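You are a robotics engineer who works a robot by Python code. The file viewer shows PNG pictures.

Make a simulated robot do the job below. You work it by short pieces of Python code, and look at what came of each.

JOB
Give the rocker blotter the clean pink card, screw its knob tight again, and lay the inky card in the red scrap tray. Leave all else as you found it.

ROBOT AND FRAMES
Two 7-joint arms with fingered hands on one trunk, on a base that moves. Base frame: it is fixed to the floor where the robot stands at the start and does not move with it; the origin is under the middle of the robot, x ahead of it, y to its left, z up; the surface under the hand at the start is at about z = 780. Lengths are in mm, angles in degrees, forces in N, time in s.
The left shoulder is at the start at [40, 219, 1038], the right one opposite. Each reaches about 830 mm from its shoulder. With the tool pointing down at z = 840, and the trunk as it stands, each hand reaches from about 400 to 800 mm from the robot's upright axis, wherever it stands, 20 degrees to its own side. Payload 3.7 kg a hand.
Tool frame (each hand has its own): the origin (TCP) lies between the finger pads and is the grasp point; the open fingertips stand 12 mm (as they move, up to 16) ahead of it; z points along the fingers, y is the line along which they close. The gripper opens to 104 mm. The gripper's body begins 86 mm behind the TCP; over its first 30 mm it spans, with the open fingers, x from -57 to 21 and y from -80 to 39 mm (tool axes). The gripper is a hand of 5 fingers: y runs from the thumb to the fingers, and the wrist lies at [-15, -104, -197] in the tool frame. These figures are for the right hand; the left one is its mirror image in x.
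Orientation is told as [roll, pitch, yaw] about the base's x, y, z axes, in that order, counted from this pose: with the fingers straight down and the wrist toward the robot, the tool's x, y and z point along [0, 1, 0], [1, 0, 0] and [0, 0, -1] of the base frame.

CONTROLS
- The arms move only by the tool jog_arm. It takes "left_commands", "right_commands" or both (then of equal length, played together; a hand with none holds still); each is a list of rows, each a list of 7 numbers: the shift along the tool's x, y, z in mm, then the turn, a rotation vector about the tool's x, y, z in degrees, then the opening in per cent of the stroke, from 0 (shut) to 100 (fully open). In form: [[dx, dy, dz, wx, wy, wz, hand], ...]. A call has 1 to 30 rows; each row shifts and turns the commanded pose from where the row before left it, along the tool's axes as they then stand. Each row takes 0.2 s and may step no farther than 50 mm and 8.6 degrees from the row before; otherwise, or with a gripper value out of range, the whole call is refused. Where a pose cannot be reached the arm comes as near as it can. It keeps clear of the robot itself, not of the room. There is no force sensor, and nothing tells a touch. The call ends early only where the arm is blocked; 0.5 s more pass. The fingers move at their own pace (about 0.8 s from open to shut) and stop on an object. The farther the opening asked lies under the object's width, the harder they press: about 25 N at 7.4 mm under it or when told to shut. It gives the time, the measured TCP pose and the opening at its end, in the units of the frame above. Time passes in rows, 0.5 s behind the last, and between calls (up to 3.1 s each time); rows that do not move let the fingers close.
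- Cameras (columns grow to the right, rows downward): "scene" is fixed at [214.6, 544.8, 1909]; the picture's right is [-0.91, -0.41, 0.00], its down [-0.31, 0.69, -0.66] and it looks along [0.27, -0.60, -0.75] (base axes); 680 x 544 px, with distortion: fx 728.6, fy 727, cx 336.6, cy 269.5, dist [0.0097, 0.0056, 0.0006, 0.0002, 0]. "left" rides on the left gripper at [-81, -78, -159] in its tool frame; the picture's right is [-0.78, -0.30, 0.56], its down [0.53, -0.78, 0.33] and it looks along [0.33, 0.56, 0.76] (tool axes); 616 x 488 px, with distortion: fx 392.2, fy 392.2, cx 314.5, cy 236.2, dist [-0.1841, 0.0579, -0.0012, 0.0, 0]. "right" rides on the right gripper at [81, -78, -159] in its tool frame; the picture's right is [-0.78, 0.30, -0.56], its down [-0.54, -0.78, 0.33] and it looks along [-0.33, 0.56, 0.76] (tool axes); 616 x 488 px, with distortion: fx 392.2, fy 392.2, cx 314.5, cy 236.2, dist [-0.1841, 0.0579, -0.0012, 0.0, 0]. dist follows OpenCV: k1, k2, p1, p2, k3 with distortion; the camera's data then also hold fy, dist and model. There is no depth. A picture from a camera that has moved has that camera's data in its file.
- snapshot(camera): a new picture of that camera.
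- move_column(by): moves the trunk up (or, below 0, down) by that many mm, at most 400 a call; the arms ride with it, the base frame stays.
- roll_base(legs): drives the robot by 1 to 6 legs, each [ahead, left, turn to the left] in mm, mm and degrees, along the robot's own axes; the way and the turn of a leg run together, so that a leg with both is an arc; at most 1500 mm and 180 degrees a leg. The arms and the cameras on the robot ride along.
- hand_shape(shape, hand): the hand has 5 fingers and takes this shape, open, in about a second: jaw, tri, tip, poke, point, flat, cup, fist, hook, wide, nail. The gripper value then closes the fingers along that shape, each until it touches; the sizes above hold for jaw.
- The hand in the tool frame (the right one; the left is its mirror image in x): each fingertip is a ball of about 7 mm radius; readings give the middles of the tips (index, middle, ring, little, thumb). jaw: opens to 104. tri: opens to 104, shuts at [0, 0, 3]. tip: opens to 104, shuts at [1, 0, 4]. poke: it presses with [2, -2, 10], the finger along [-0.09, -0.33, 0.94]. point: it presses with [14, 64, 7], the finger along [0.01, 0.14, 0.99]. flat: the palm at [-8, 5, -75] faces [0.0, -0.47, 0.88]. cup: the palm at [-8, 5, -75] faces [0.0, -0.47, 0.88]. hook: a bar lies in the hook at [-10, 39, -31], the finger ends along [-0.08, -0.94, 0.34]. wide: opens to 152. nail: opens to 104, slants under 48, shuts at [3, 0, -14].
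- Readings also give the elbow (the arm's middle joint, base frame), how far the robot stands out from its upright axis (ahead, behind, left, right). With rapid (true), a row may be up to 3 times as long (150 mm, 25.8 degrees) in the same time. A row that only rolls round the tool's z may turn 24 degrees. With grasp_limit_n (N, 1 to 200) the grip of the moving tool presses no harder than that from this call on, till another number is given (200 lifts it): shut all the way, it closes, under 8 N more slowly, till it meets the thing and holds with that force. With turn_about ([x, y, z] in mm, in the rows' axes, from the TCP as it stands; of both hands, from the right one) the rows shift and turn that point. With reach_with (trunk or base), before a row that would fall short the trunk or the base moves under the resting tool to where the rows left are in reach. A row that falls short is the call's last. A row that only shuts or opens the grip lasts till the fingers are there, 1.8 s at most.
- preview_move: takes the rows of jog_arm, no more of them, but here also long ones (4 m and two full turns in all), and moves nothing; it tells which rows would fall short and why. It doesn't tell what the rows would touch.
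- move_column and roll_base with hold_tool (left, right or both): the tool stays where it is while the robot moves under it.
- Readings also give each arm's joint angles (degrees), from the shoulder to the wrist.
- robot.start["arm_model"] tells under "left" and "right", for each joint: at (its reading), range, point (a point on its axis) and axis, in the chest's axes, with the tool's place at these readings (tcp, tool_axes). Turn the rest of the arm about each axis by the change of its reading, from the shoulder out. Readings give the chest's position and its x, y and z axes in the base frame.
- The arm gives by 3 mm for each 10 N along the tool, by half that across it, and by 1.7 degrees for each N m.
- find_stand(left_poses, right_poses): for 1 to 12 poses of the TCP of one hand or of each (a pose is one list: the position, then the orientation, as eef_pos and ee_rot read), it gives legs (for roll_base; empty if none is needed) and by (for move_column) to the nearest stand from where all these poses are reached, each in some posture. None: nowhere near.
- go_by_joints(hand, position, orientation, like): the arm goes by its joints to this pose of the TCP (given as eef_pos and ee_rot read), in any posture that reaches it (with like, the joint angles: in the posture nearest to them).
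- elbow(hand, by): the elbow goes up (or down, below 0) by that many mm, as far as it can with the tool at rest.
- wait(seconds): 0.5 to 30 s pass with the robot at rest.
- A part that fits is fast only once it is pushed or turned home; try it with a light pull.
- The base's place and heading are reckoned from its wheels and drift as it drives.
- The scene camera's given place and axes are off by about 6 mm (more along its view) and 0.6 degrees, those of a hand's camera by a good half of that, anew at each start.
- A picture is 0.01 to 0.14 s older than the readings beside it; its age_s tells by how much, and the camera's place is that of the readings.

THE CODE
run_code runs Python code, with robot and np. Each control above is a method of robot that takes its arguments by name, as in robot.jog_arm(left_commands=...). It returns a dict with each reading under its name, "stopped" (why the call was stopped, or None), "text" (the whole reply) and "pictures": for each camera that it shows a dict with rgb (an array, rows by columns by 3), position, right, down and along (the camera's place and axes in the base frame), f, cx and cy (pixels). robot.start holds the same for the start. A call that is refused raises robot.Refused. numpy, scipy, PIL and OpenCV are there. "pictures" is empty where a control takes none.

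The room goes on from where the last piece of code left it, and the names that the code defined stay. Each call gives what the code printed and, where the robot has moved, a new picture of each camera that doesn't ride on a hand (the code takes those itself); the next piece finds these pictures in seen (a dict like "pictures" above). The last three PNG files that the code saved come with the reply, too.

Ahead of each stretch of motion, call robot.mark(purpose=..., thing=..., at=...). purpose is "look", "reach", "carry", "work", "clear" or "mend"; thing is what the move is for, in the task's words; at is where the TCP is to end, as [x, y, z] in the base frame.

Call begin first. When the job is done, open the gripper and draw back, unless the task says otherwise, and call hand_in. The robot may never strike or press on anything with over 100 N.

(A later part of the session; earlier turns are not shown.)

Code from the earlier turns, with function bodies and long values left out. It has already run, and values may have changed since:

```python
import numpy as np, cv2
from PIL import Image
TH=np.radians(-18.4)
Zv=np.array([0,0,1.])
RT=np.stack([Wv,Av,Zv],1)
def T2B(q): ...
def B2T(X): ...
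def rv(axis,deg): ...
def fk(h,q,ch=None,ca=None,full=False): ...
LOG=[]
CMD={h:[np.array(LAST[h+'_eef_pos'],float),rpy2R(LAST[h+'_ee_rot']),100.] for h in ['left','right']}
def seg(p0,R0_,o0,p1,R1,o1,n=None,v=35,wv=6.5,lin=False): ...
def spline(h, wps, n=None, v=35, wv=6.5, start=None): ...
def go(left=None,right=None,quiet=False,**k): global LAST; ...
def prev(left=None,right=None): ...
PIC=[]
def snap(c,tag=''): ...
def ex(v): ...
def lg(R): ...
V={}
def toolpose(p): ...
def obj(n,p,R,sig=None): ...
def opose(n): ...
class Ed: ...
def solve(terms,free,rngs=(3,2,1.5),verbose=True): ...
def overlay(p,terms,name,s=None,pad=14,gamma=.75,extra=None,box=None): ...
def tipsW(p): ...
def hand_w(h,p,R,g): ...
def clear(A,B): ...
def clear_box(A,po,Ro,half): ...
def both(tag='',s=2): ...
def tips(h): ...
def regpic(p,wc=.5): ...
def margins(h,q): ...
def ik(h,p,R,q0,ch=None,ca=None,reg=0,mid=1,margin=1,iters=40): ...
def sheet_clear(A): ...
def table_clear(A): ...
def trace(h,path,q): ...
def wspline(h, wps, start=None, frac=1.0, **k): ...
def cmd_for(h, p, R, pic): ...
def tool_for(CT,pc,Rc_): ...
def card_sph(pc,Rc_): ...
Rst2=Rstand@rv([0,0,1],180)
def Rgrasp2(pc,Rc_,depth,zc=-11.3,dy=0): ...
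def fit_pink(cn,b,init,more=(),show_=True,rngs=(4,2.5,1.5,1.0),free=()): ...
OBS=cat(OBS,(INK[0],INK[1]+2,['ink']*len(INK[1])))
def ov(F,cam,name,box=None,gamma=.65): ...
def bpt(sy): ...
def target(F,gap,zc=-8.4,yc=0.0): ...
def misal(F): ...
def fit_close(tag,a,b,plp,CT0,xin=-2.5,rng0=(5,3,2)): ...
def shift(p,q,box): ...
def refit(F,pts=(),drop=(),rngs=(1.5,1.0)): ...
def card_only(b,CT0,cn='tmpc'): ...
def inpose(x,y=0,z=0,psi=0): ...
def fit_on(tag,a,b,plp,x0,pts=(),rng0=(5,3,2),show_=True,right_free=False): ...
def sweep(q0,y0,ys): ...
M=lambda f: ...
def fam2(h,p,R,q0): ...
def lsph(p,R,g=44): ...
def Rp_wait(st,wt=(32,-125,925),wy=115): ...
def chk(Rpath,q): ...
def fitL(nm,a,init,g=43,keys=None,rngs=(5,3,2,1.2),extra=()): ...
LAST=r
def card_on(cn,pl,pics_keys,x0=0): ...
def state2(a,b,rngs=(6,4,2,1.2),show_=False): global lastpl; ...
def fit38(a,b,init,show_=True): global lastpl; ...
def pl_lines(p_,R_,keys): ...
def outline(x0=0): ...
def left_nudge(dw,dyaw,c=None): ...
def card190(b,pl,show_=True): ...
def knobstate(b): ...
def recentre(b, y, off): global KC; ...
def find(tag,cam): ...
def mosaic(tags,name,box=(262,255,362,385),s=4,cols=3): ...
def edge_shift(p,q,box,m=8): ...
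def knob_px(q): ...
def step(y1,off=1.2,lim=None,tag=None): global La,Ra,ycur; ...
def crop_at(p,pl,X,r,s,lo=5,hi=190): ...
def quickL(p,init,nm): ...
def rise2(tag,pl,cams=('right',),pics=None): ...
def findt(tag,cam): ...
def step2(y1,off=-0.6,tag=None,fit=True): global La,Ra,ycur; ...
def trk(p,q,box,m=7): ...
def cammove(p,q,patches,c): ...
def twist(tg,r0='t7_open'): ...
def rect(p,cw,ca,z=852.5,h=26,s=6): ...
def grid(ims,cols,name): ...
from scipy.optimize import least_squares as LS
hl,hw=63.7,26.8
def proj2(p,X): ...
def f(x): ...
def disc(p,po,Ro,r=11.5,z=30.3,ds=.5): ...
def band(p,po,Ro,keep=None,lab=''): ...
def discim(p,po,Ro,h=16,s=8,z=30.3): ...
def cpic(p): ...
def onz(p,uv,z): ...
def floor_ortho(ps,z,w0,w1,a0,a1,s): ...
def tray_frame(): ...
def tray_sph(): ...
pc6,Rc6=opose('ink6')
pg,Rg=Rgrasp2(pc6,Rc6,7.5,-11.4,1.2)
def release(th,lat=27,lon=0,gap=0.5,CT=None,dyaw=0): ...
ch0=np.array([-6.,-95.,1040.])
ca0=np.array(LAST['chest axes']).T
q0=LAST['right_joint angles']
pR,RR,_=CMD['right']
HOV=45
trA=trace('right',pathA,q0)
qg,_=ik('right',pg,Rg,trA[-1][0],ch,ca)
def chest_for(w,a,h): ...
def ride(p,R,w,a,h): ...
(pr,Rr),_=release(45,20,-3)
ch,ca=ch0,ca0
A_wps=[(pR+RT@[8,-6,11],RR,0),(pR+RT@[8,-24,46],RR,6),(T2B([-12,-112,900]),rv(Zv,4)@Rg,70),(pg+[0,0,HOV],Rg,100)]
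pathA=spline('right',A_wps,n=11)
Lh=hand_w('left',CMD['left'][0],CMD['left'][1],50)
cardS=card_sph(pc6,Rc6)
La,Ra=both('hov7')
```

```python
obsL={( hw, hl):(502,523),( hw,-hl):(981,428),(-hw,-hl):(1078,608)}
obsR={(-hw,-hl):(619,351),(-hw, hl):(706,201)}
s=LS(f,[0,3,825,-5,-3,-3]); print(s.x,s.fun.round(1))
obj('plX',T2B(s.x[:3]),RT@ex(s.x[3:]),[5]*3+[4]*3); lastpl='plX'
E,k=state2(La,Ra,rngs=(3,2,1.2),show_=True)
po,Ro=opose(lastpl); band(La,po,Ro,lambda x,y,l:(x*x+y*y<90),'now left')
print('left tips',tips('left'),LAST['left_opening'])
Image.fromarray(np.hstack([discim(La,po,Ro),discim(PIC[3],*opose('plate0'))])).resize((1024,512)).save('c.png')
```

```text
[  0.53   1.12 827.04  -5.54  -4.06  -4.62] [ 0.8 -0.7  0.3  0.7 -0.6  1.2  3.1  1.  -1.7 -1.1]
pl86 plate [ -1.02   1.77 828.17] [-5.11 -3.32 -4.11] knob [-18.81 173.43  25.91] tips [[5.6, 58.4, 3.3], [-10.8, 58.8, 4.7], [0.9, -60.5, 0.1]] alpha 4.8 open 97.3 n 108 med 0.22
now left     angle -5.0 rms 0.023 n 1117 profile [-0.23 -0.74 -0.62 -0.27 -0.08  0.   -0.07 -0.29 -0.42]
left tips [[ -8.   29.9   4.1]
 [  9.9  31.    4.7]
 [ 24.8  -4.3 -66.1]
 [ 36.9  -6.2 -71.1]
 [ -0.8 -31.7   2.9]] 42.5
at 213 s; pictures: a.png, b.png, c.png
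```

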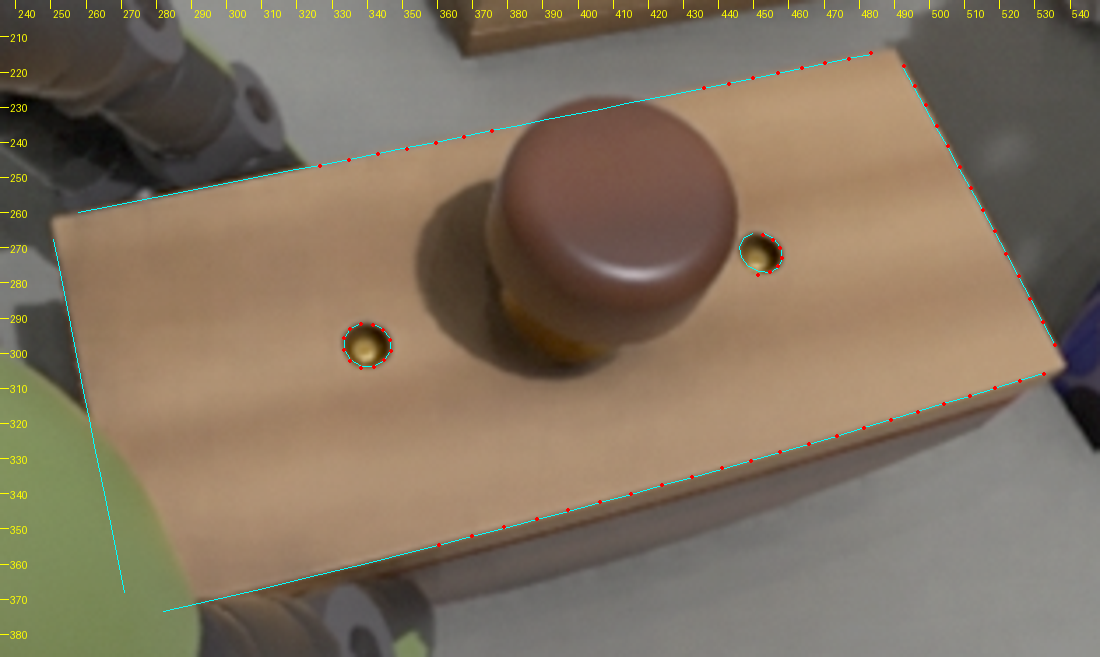

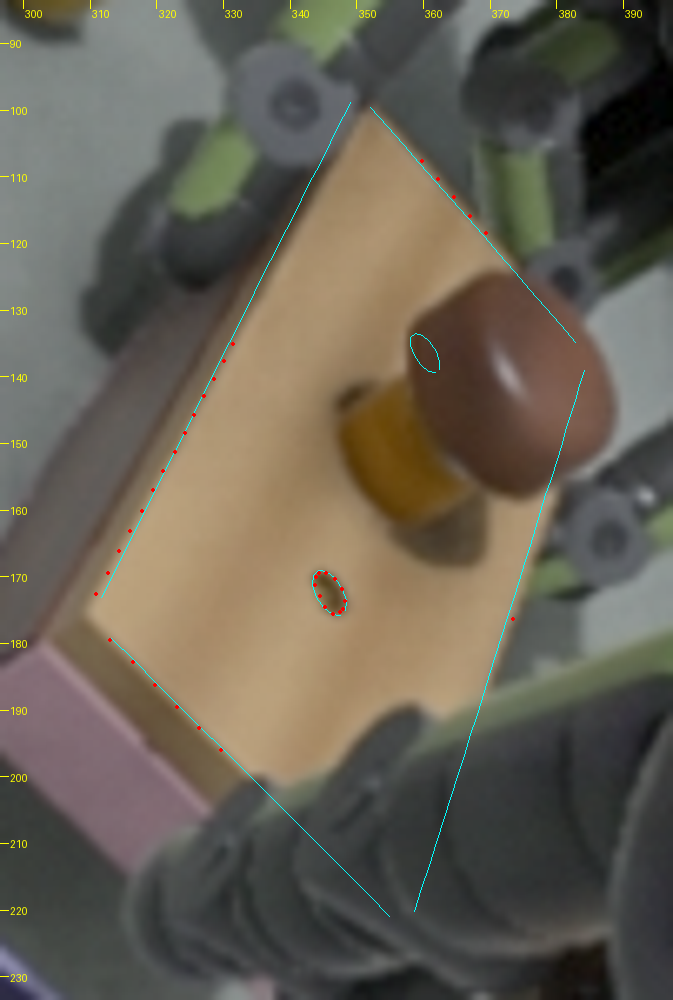

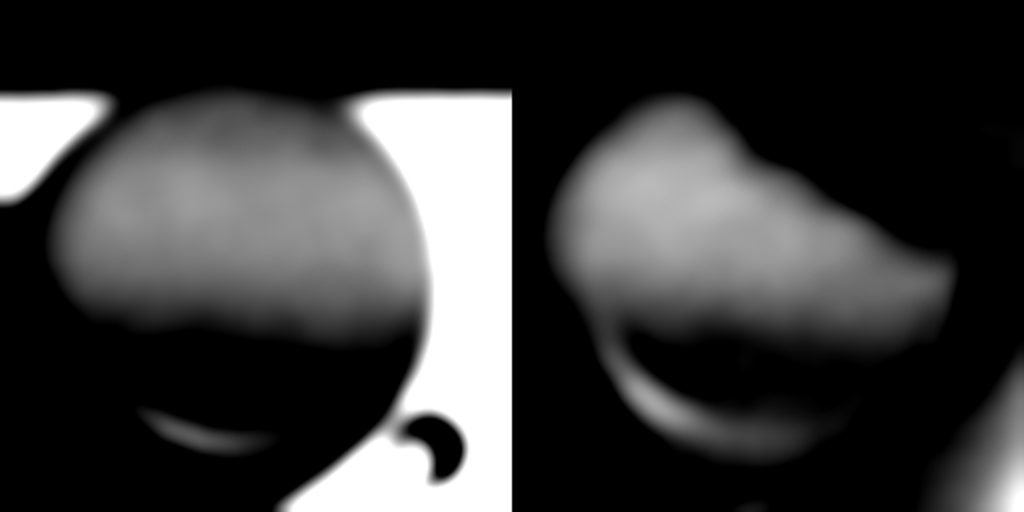

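```python
po,Ro=opose(lastpl); po=po+[0,0,-.6]
CTl=(toolpose(La)[1].T@(po-toolpose(La)[0]),toolpose(La)[1].T@Ro)
pT,RT_=tool_for(CTl,T2B([4.6,2.4,822.7]),RT)
pS,RS=cmd_for('left',pT,RT_,La)
print('left set-down',B2T(pS),lg(RS@CMD['left'][1].T)@RT)
L1=seg(CMD['left'][0],CMD['left'][1],34,pS,RS,34,n=3)
back=-RS[:,2]
L2=[(pS,RS,68)]+spline('left',[(pS+back*30+[0,0,8],RS,70),(pS+back*85+[0,0,22],RS,70),(T2B([-60,200,945]),RS,70)],start=(pS,RS,68),n=9)
BOX=(T2B([4.6,2.4,801]),RT,[27,64,22])
wash=(np.array([T2B([-65,80,786]),T2B([-72,198,786]),T2B([119,103,786])]),np.array([13.]*3),['washer']*3)
for p,R,o in L1+L2:
    H=hand_w('left',p,R,max(o*1.04,53.6)); k_=np.array([n not in('ring','little') for n in H[2]]); H=(H[0][k_],H[1][k_],[n for n in H[2] if n not in('ring','little')])
    print(B2T(p).round(0),round(o),clear_box(H,*BOX),clear(H,wash)[:2],table_clear(H))
prev(left=L1+L2)
E1=fit_pink('ink7',Ra,opose('ink6')); print(B2T(opose('ink7')[0]),lg(opose('ink7')[1]@Rst2.T)@RT)
```

```text
left set-down [  7.11  39.67 804.9 ] [5.09 3.37 4.09]
[  6.  38. 806.] 34 (np.float64(-1.9), 'thumb') (np.float64(34.1), 'thumb') 8.0
[  6.  39. 806.] 34 (np.float64(-2.6), 'thumb') (np.float64(35.0), 'thumb') 7.0
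[  7.  40. 805.] 34 (np.float64(-3.3), 'thumb') (np.float64(36.0), 'thumb') 6.0
[  7.  40. 805.] 68 (np.float64(5.2), 'thumb') (np.float64(32.0), 'thumb') 6.0
[  7.  49. 821.] 69 (np.float64(5.6), 'thumb') (np.float64(37.4), 'thumb') 22.0
[  8.  61. 843.] 70 (np.float64(13.0), 'middle') (np.float64(47.5), 'thumb') 43.0
[  9.  75. 871.] 70 (np.float64(37.2), 'middle') (np.float64(70.3), 'thumb') 71.0
[  8.  92. 895.] 70 (np.float64(64.2), 'middle') (np.float64(92.8), 'thumb') 96.0
[ -1. 112. 912.] 70 (np.float64(87.9), 'middle') (np.float64(110.7), 'thumb') 113.0
[-13. 136. 927.] 70 (np.float64(113.6), 'middle') (np.float64(130.1), 'thumb') 128.0
[-29. 160. 938.] 70 (np.float64(136.4), 'index') (np.float64(137.2), 'thumb') 138.0
[-46. 182. 943.] 70 (np.float64(155.3), 'index') (np.float64(139.1), 'thumb') 144.0
[-60. 200. 945.] 70 (np.float64(169.1), 'index') (np.float64(136.8), 'middle') 146.0
every row is in reach
left fingertips at the last pose, as now bent (base frame): [[461.0, -158.0, 946.0], [465.0, -145.0, 935.0], [449.0, -82.0, 983.0], [450.0, -70.0, 980.0], [403.0, -134.0, 945.0]]
n 100 median px 0.36 rms 0.499
tips in card [[-60.19 -58.28  -8.89]
 [-60.75 -58.98 -25.33]
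 [-66.93 -60.65 -40.98]
 [-87.66 -56.5  -54.59]
 [-65.69  60.46 -15.28]]
card in tool [22.71  1.19 62.73] [ 0.99  3.16 -0.88] sd [0.29 0.1  0.16 0.1  0.1  0.2 ]
[ -34.68 -169.12  807.59] [ 0.53 -3.32 -0.35]
at 215 s; pictures: scene, a.png
```

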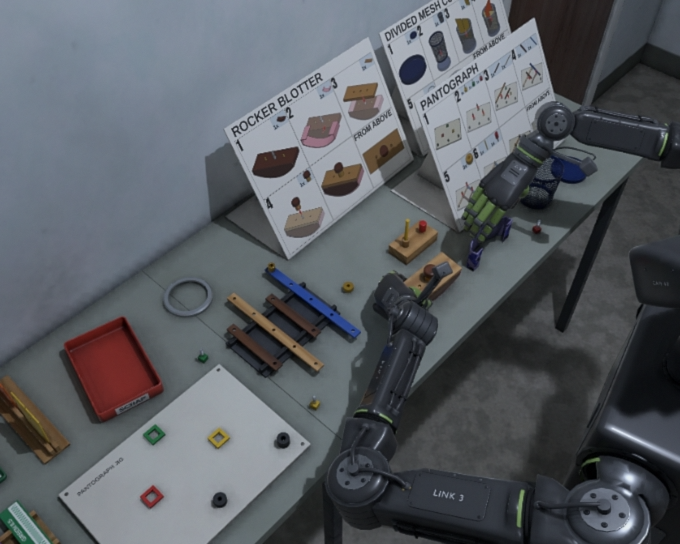

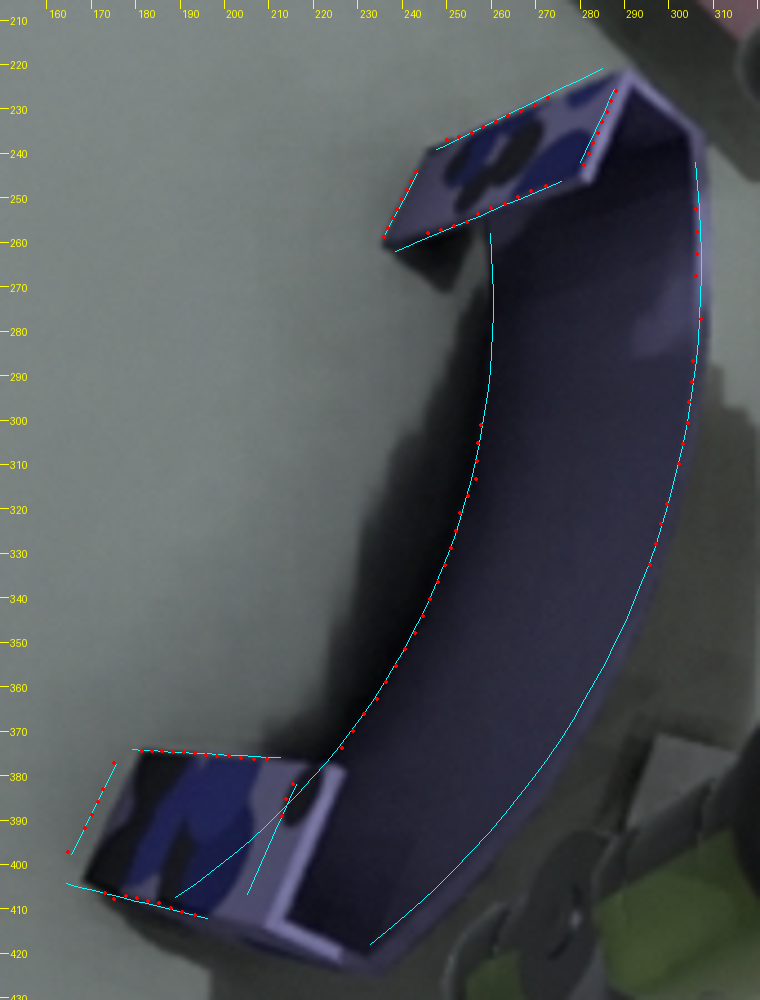

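```python
robot.mark(purpose='mend',thing='rocker blotter, set level on its spot',at=[round(float(v),1) for v in pS])
go(left=L1)
robot.mark(purpose='clear',thing='rocker blotter',at=[round(float(v),1) for v in L2[-1][0]])
go(left=L2)
La,Ra=both('free8')
```

```text
left T [  6.57  40.76 806.  ] err [-0.54  1.08  1.1 ] rot err [-0.33  0.03 -0.2 ] open 42.7 q [74.2, 12.4, -86.1, 95.6, 44.2, -52.7, 97.6]
left T [-58.51 199.64 945.9 ] err [ 1.49 -0.36  0.9 ] rot err [-0.33  0.03 -0.2 ] open 71.6 q [87.8, 43.4, -75.3, 119.8, 72.0, -59.6, 85.9]
at 221 s; pictures: scene, l.png, r.png
```

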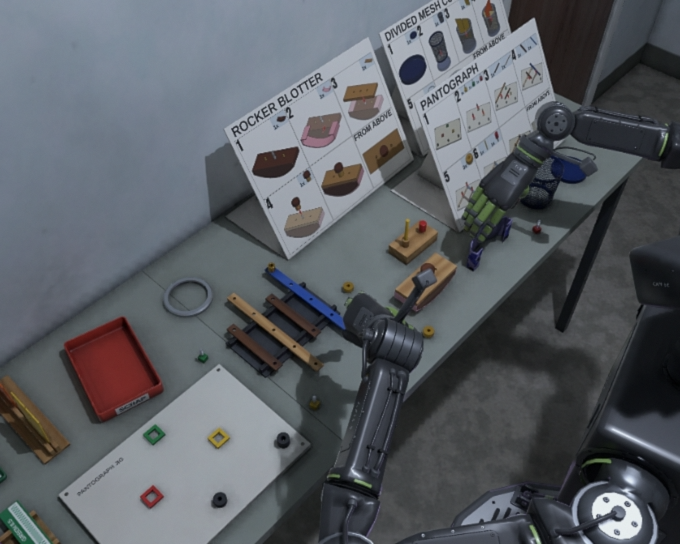

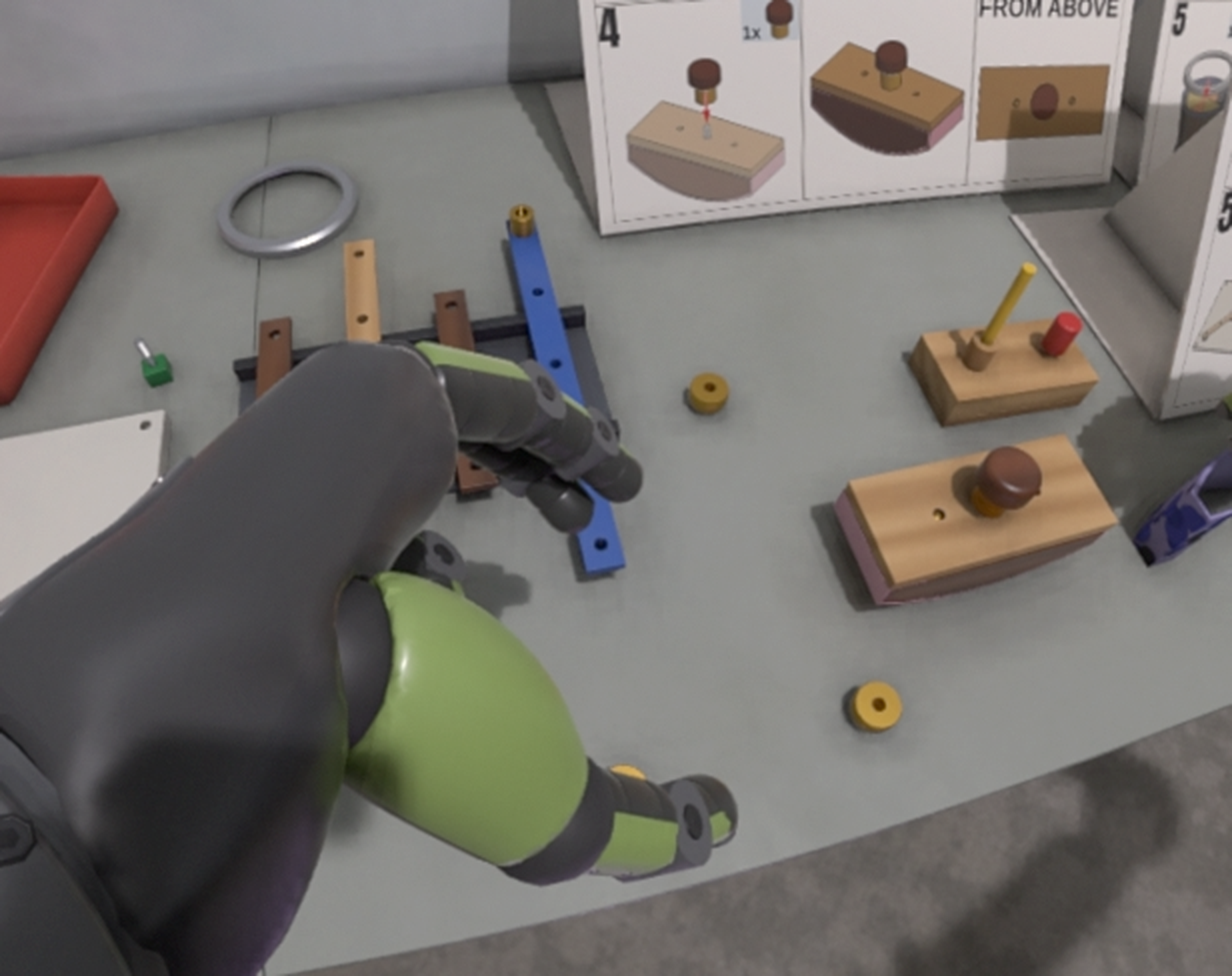

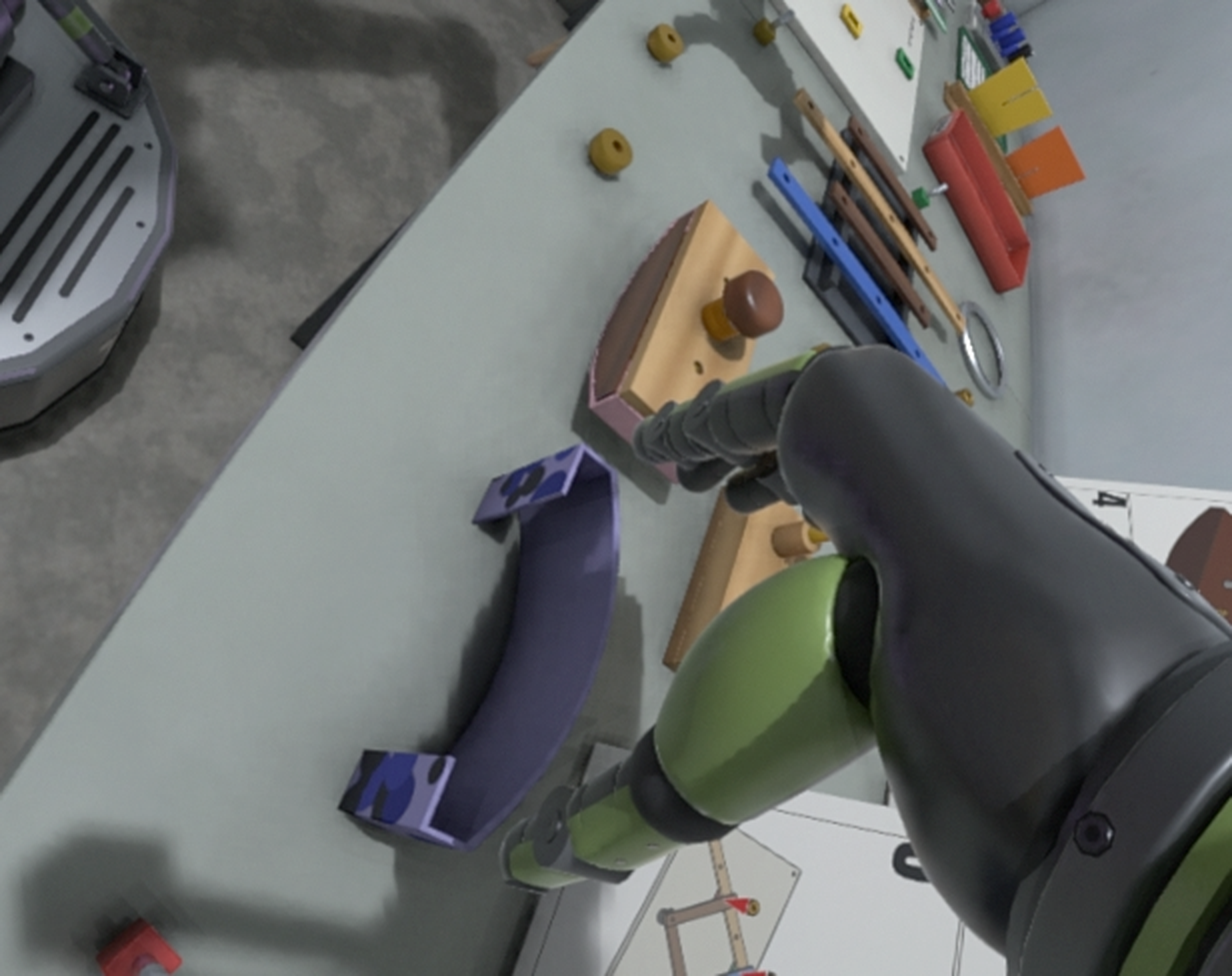

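```python
obsL={( hw, hl):(848,483),( hw,-hl):(1067,435),(-hw,-hl):(1116,521),(-hw,hl):(893,586)}
obsR={(-hw,-hl):(626,386),(-hw, hl):(710,200)}
s=LS(f,[4,2,822,0,0,0]); print(s.x,s.fun.round(1))
obj('plX',T2B(s.x[:3]),RT@ex(s.x[3:]),[5]*3+[4]*3); lastpl='plX'
E,k=state2(La,Ra,rngs=(2,1.2),show_=False)
def zoom(p,box,s,g=.65):
    x0,y0,x1,y1=box; a_=(255*(p['rgb'][y0:y1,x0:x1]/255.)**g).astype(np.uint8); return np.array(Image.fromarray(a_).resize(((x1-x0)*s,(y1-y0)*s),Image.BICUBIC))
Image.fromarray(np.hstack([zoom(La,(405,190,565,330),6),zoom(Ra,(280,95,400,235),6)])).save('a.png')
# inky card: corners in the right picture (native px)
chl,chw,che,cD,ctl,ct=V['card']
obsC={(-chw,-chl,0):(291,221.2),(chw,-chl,0):(245,239),(chw,-chl+ctl,0):(235.2,261),(-chw,-chl+ctl,0):(280.3,246),(chw,chl-ctl,0):(181,374.5),(chw,chl,0):(168,404),(-chw,chl,0):(209,415),(-chw,chl-ctl,0):(224,377)}
def fC(x):
    p_=pc6+RT@x[:3]; R_=RT@ex(x[3:])@RT.T@Rc6
    return np.r_[np.concatenate([proj2(Ra,p_+R_@np.array(k))[0]-uv for k,uv in obsC.items()]),x[3:5]/.3]
s=LS(fC,np.zeros(6)); print(s.x,s.fun.round(1))
obj('ink7',pc6+RT@s.x[:3],RT@ex(s.x[3:])@RT.T@Rc6,[1.5]*3+[.5,.5,1]); b=dict(Ra); b.pop('mask',None)
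Ec=[Ed(b,'ink7','card',k_,lo,hi) for k_,lo,hi in [('arc:-',.06,.42),('tab:++',0,1),('tab:+-',0,1),('tip:+',.08,.7),('cor:-',.15,.9),('end:--',0,1),('end:-+',.1,.9)]]
solve(Ec,['o_ink7'],(1.5,1.0)); print(B2T(opose('ink7')[0]),lg(opose('ink7')[1]@Rst2.T)@RT)
overlay(b,Ec,'b.png',gamma=.6)
```

```text
[  6.17   0.74 822.13  -0.4   -0.2    0.14] [ 0.  -0.9 -1.3 -0.2  0.7  0.8  0.3 -1.6  0.4 -0.4 -2.2 -0.7]
pl87 plate [  5.78   1.26 823.06] [ 0.04 -0.31  0.61] knob [-27.83 172.36  31.74] tips [[6.3, 57.1, 3.4], [-10.8, 58.8, 4.7], [0.9, -60.5, 0.1]] alpha 7.0 open 96.7 n 147 med 0.06
[ 1.2   1.57 -2.47  0.18 -0.04  0.3 ] [-0.3 -0.1  0.2  0.8 -0.5  0.3  0.1 -0.8  0.1 -0.3 -0.8  0.2  0.4 -0.7  0.5  0.8  0.6 -0.1]
n 61 median px 0.152 rms 0.226
[ -33.8  -169.18  805.88] [ 0.26 -0.36  1.11]
at 221 s; pictures: a.png, b.png
```

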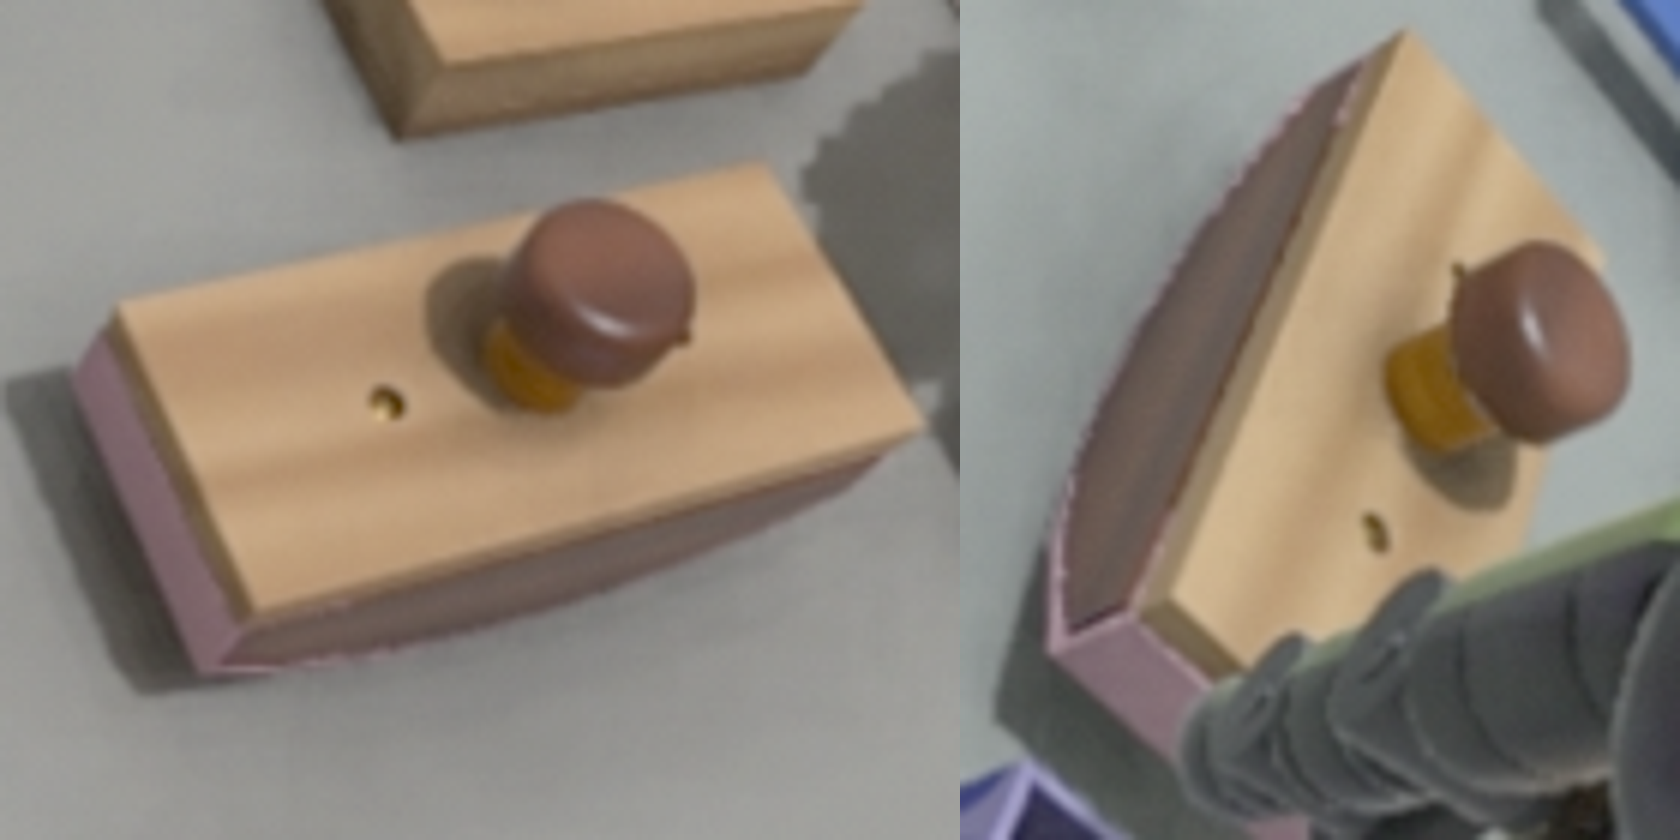

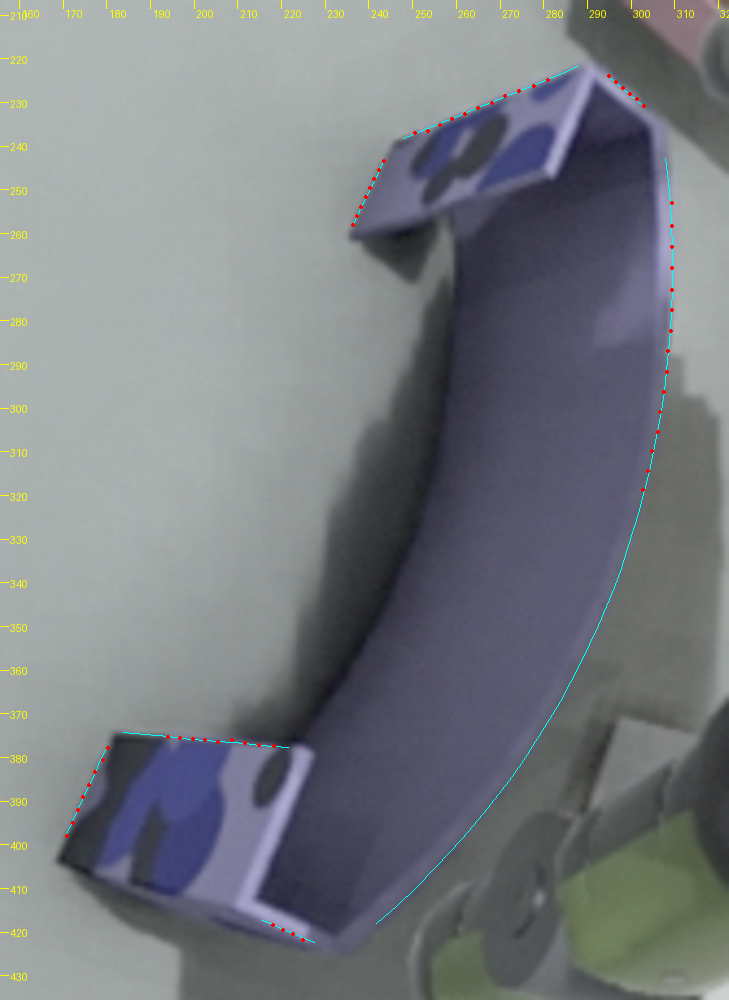

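```python
pc7,Rc7=opose('ink7'); Rc7=rv(Zv,0.8)@Rst2
pg,Rg=Rgrasp2(pc7,Rc7,8,-11.4,1.2)
pgc,Rgc=cmd_for('right',pg,Rg,Ra)
print(B2T(pg),B2T(pgc))
robot.mark(purpose='reach',thing='inky card',at=[round(float(v),1) for v in pgc])
r=robot.hand_shape(shape='wide',hand='right'); LAST=r; CMD['right'][2]=100; print(r['stopped'],r['right_opening'],r['right_fingertips'],B2T(r['right_eef_pos']))
path=seg(CMD['right'][0],CMD['right'][1],100,pgc,Rgc,92,n=4)
prev(right=path)
go(right=path)
Ra=snap('right','ink_at'); regpic(Ra)
obj('ink8',*opose('ink7'),[2]*3+[.5,.5,1]); b=dict(Ra); b.pop('mask',None)
Ec=[Ed(b,'ink8','card',k_,lo,hi) for k_,lo,hi in [('arc:-',.06,.42),('tab:++',0,1),('tab:+-',0,1),('tip:+',.08,.7),('cor:-',.15,.9),('end:--',0,1)]]
solve(Ec,['o_ink8'],(2.5,1.5,1.0)); pc8,Rc8=opose('ink8'); print(B2T(pc8),lg(Rc8@Rst2.T)@RT); print('tips in card',(tipsW(Ra)-pc8)@Rc8)
overlay(b,Ec,'b.png',gamma=.6)
Image.fromarray(zoom(Ra,(0,0,616,488),2,.8)).save('a.png')
```

```text
[ -22.39 -170.22  824.8 ] [ -20.47 -170.77  825.17]
None 149.2 [[6.1, 82.4, -12.9], [-10.8, 81.1, -12.3], [-27.2, 82.1, -15.8], [-45.1, 74.6, -35.2], [1.5, -83.3, -15.3]] [ -25.09 -171.7   873.1 ]
every row is in reach
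right fingertips at the last pose, as now bent (base frame): [[369.0, -425.0, 838.0], [385.0, -431.0, 840.0], [401.0, -435.0, 847.0], [411.0, -446.0, 868.0], [322.0, -583.0, 840.0]]
right T [ -21.51 -171.67  825.2 ] err [-1.04 -0.9   0.03] rot err [ 0.08  0.17 -0.13] open 143.7 q [102.4, 86.5, -106.1, 104.0, 121.3, -62.4, -73.5]
n 57 median px 0.114 rms 0.2
[ -32.58 -169.84  805.57] [0.56 0.01 1.23]
tips in card [[-26.9  -73.66  -5.23]
 [-29.26 -75.31 -20.67]
 [-34.93 -76.48 -35.84]
 [-59.15 -72.24 -50.06]
 [-28.99  77.38  -8.91]]
at 224 s; pictures: scene, b.png, a.png
```

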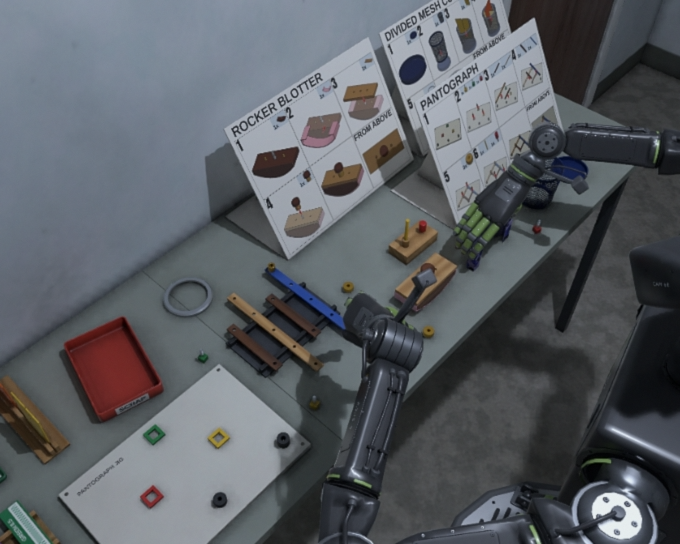

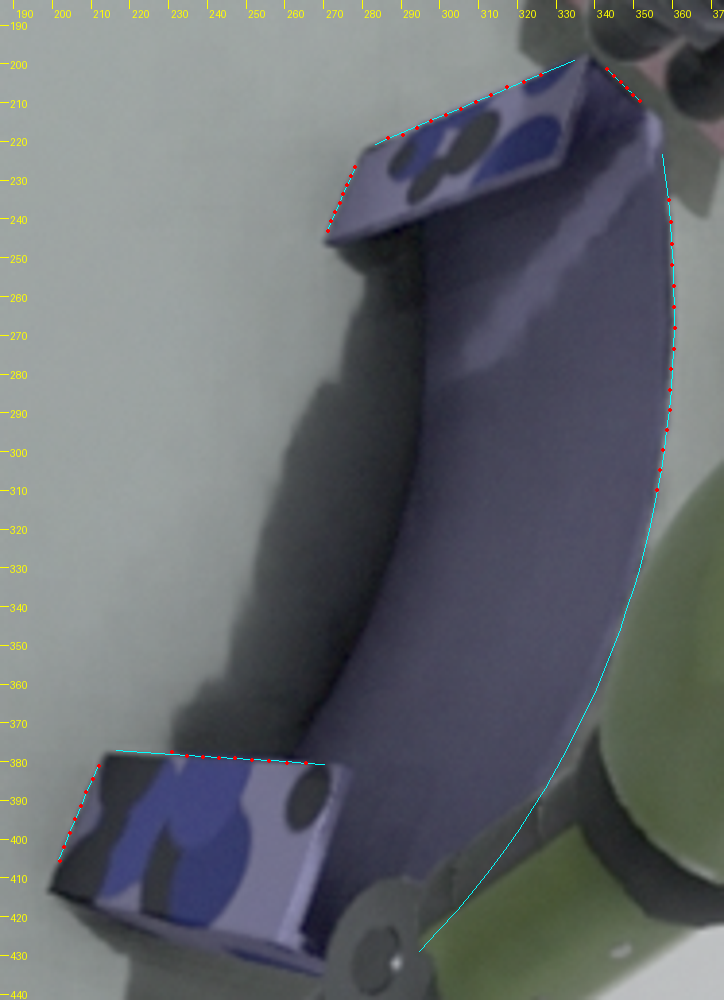

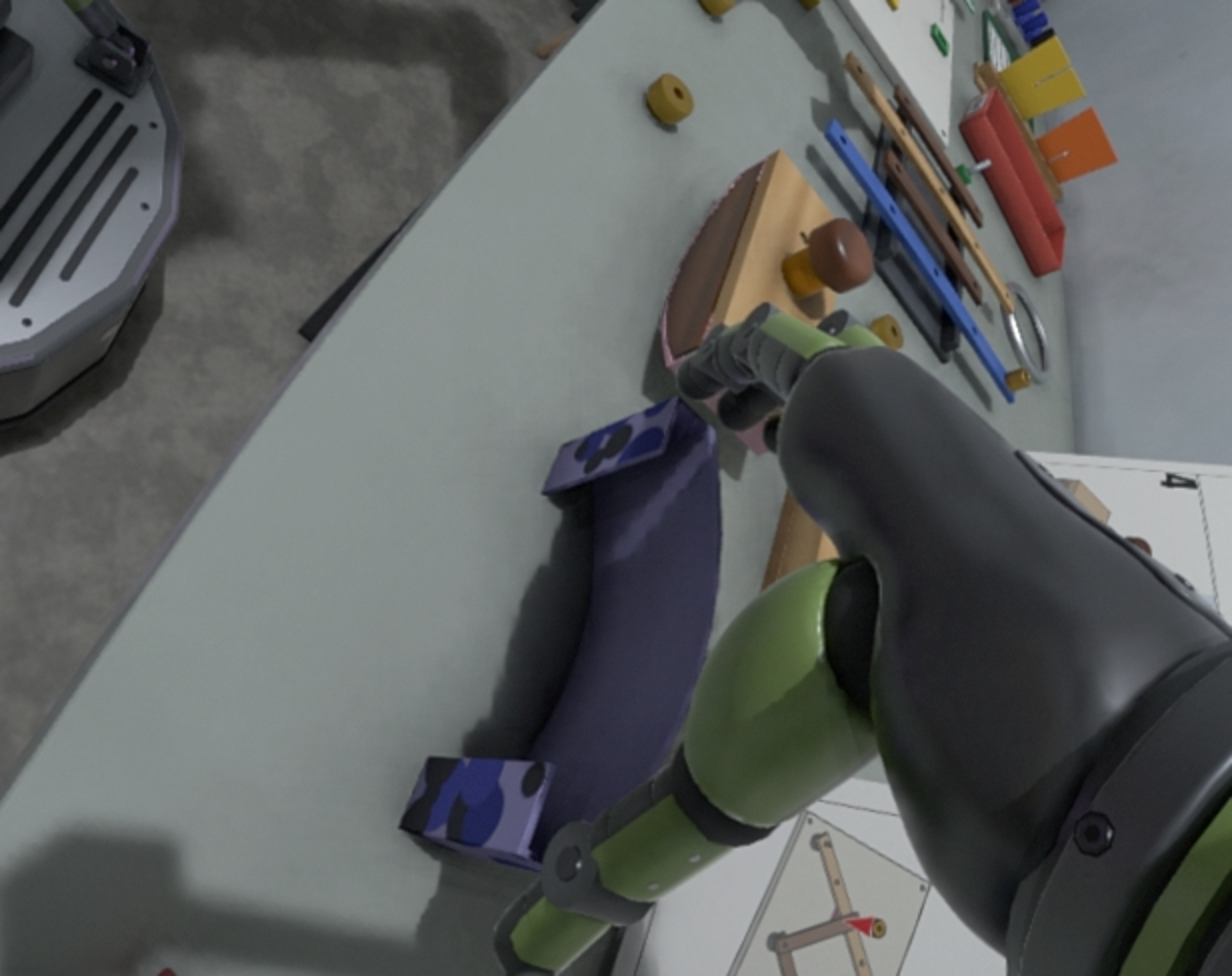

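```python
pq=CMD['right'][0]+RT@[0.3,0.6,-0.8]
robot.mark(purpose='reach',thing='inky card',at=[round(float(v),1) for v in pq])
go(right=[(pq,CMD['right'][1],72)]*3,grasp_limit_n=12)
Ra=snap('right','ink_cl'); regpic(Ra)
def fitink(cn,p,init,keys=None,rngs=(3,1.5,1.0),sig=[2]*3+[2,2,2]):
    obj(cn,*init,sig); b=dict(p); b.pop('mask',None)
    Ec=[Ed(b,cn,'card',k_,lo,hi) for k_,lo,hi in keys or [('arc:-',.1,.42),('tab:++',0,1),('tab:+-',0,1),('tip:+',.08,.7),('cor:-',.3,.9),('cor:+',.3,.9)]]
    solve(Ec,['o_'+cn],rngs); pc_,Rc_=opose(cn); print(B2T(pc_),lg(Rc_@Rst2.T)@RT); print('tips in card',((tipsW(p)-pc_)@Rc_).round(1).tolist()); overlay(b,Ec,'b.png',gamma=.6); return Ec
fitink('ink9',Ra,opose('ink8'),keys=[('arc:-',.1,.42),('tab:++',0,1),('tab:+-',0,1),('tip:+',.08,.7),('cor:-',.3,.9)],sig=[2]*3+[.7,.7,1.5]);
Image.fromarray(zoom(Ra,(160,130,460,488),3,.7)).save('a.png')
```

```text
right T [ -22.71 -170.27  825.3 ] err [-2.54 -0.11  0.93] rot err [ 0.08  0.17 -0.13] open 129.4 q [102.3, 86.6, -106.1, 104.2, 121.2, -62.3, -73.4]
n 41 median px 0.128 rms 0.268
[ -31.99 -169.11  803.48] [0.13 0.09 2.31]
tips in card [[-27.8, -73.2, -5.6], [-23.3, -65.1, -23.5], [-28.6, -62.3, -38.9], [-52.0, -60.2, -51.0], [-26.5, 74.9, -7.8]]
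at 225 s; pictures: scene, b.png, a.png
```

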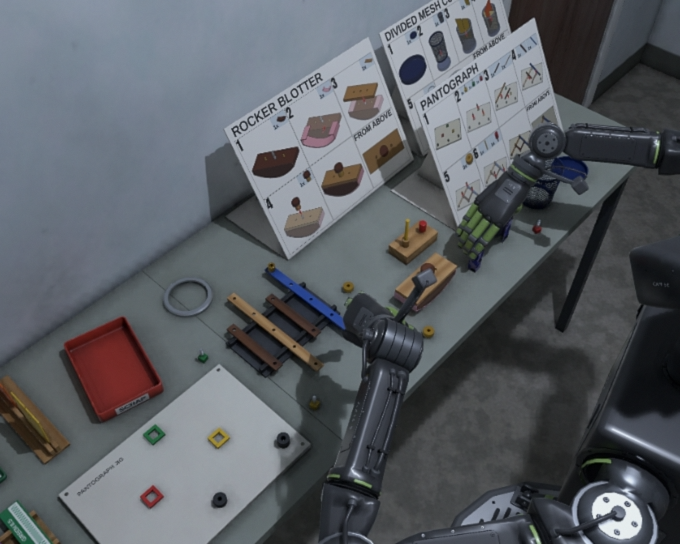

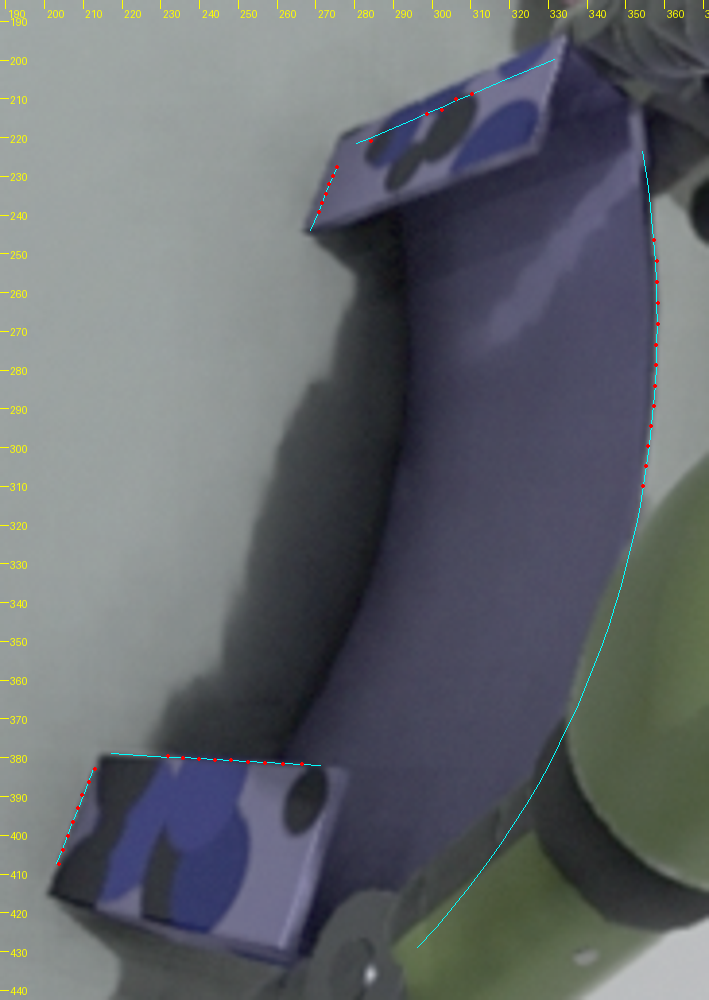

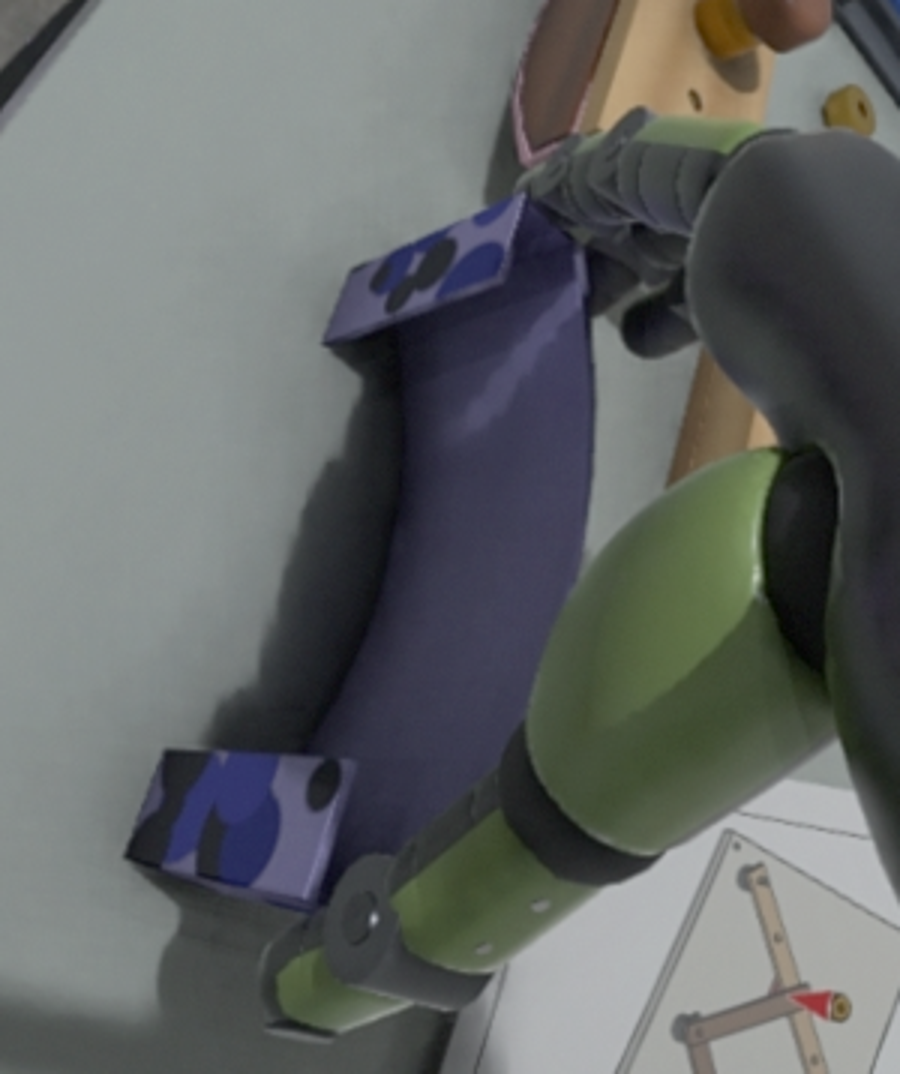

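```python
Rb=snap('right','ink_cl2'); regpic(Rb)
L_=[(i,p.get('tag'),p['rd']['time_s'],p['rd']['right_opening']) for i,p in enumerate(PIC) if p['cam']=='right' and 100<p['rd']['time_s']<128]; print(L_)
for l in LOG:
    if 'right_fingertips' in l and (100<l['time_s']<128 or l['time_s']>222): print(l['time_s'],l['right_opening'],l['right_fingertips'])
ii=[i for i,t,ts,o in L_ if 121<ts<123][-1:]+[i for i,t,ts,o in L_ if 110<ts<112][-1:]
Image.fromarray(np.hstack([zoom(PIC[i],(190,150,400,488),3,.7) for i in ii]+[zoom(Rb,(190,150,400,488),3,.7)])).save('a.png')
```

```text
[(90, 'inkgrip', 100.8, 124.7), (92, 'inkpull', 102.1, 122.6), (94, 'inkgrip2', 104.5, 129.6), (96, 'inkpull2', 106.3, 124.0), (98, 'inkhover', 111.2, 120.2), (100, 'inkdown', 113.3, 145.7), (102, 'pinkhover', 119.5, 145.7), (104, 'pinkgrip', 121.9, 119.4), (106, 'pre1', 126.7, 117.7), (108, 'pre2', 127.6, 117.3), (110, 'pre2b', 127.6, 117.3)]
100.8 124.7 [[5.4, 69.9, -4.3], [-11.3, 67.6, -2.4], [-28.1, 65.0, -1.9], [-41.9, 61.6, -23.4], [-0.4, -69.9, -3.3]]
102.1 122.6 [[6.4, 70.8, -3.9], [-10.7, 66.1, -1.2], [-27.8, 62.1, 0.1], [-43.1, 60.5, -21.0], [-0.4, -67.7, -3.6]]
103.6 138.5 [[6.2, 74.9, -7.6], [-10.5, 75.3, -6.5], [-28.3, 76.9, -10.9], [-43.1, 68.6, -29.0], [0.5, -75.8, -7.9]]
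104.5 129.6 [[6.0, 70.7, -5.8], [-11.4, 71.3, -3.1], [-28.0, 67.9, -4.9], [-43.2, 64.9, -25.4], [-0.1, -69.9, -3.9]]
105.4 124.7 [[6.3, 70.6, -5.0], [-11.3, 67.1, -1.4], [-26.4, 66.5, -3.2], [-42.8, 62.6, -23.0], [-0.4, -67.3, -3.1]]
106.3 124.0 [[6.3, 70.6, -5.0], [-11.3, 67.1, -1.4], [-26.8, 64.7, -3.1], [-42.2, 62.0, -22.7], [-0.4, -67.3, -3.1]]
111.2 120.2 [[5.6, 71.8, -4.4], [-10.5, 65.8, -0.9], [-26.7, 64.1, -2.0], [-42.8, 59.9, -21.7], [0.1, -66.6, -1.7]]
113.3 145.7 [[5.5, 79.4, -12.1], [-11.2, 80.1, -10.1], [-27.1, 81.2, -14.0], [-44.5, 75.2, -34.6], [-0.2, -81.2, -12.3]]
114.4 145.7 [[5.5, 79.4, -12.1], [-11.2, 80.1, -10.1], [-27.1, 81.2, -14.0], [-44.5, 75.2, -34.6], [-0.2, -81.2, -12.3]]
119.5 145.7 [[5.5, 79.4, -12.1], [-11.2, 80.1, -10.1], [-27.1, 81.2, -14.0], [-44.5, 75.2, -34.6], [-0.2, -81.2, -12.3]]
121.9 119.4 [[6.4, 71.8, -5.2], [-11.2, 62.5, 1.2], [-27.5, 61.3, -0.3], [-41.1, 55.6, -18.4], [-0.6, -67.1, -3.5]]
126.7 117.7 [[5.6, 72.8, -4.8], [-11.3, 62.1, 1.1], [-27.5, 61.3, -0.3], [-43.2, 57.5, -19.3], [-0.1, -66.7, -1.5]]
127.6 117.3 [[5.6, 72.8, -4.8], [-10.9, 61.0, 1.4], [-27.5, 61.3, -0.3], [-43.2, 57.5, -19.3], [0.9, -66.9, -2.0]]
224.1 143.7 [[5.5, 74.9, -8.7], [-10.1, 76.7, -8.4], [-26.0, 78.0, -11.4], [-44.2, 73.8, -32.8], [0.1, -76.1, -9.2]]
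225.2 129.4 [[5.9, 74.6, -7.3], [-11.2, 67.0, 0.3], [-27.3, 64.7, -2.3], [-43.4, 63.1, -23.2], [-0.5, -73.4, -5.4]]
at 225 s; pictures: a.png
```

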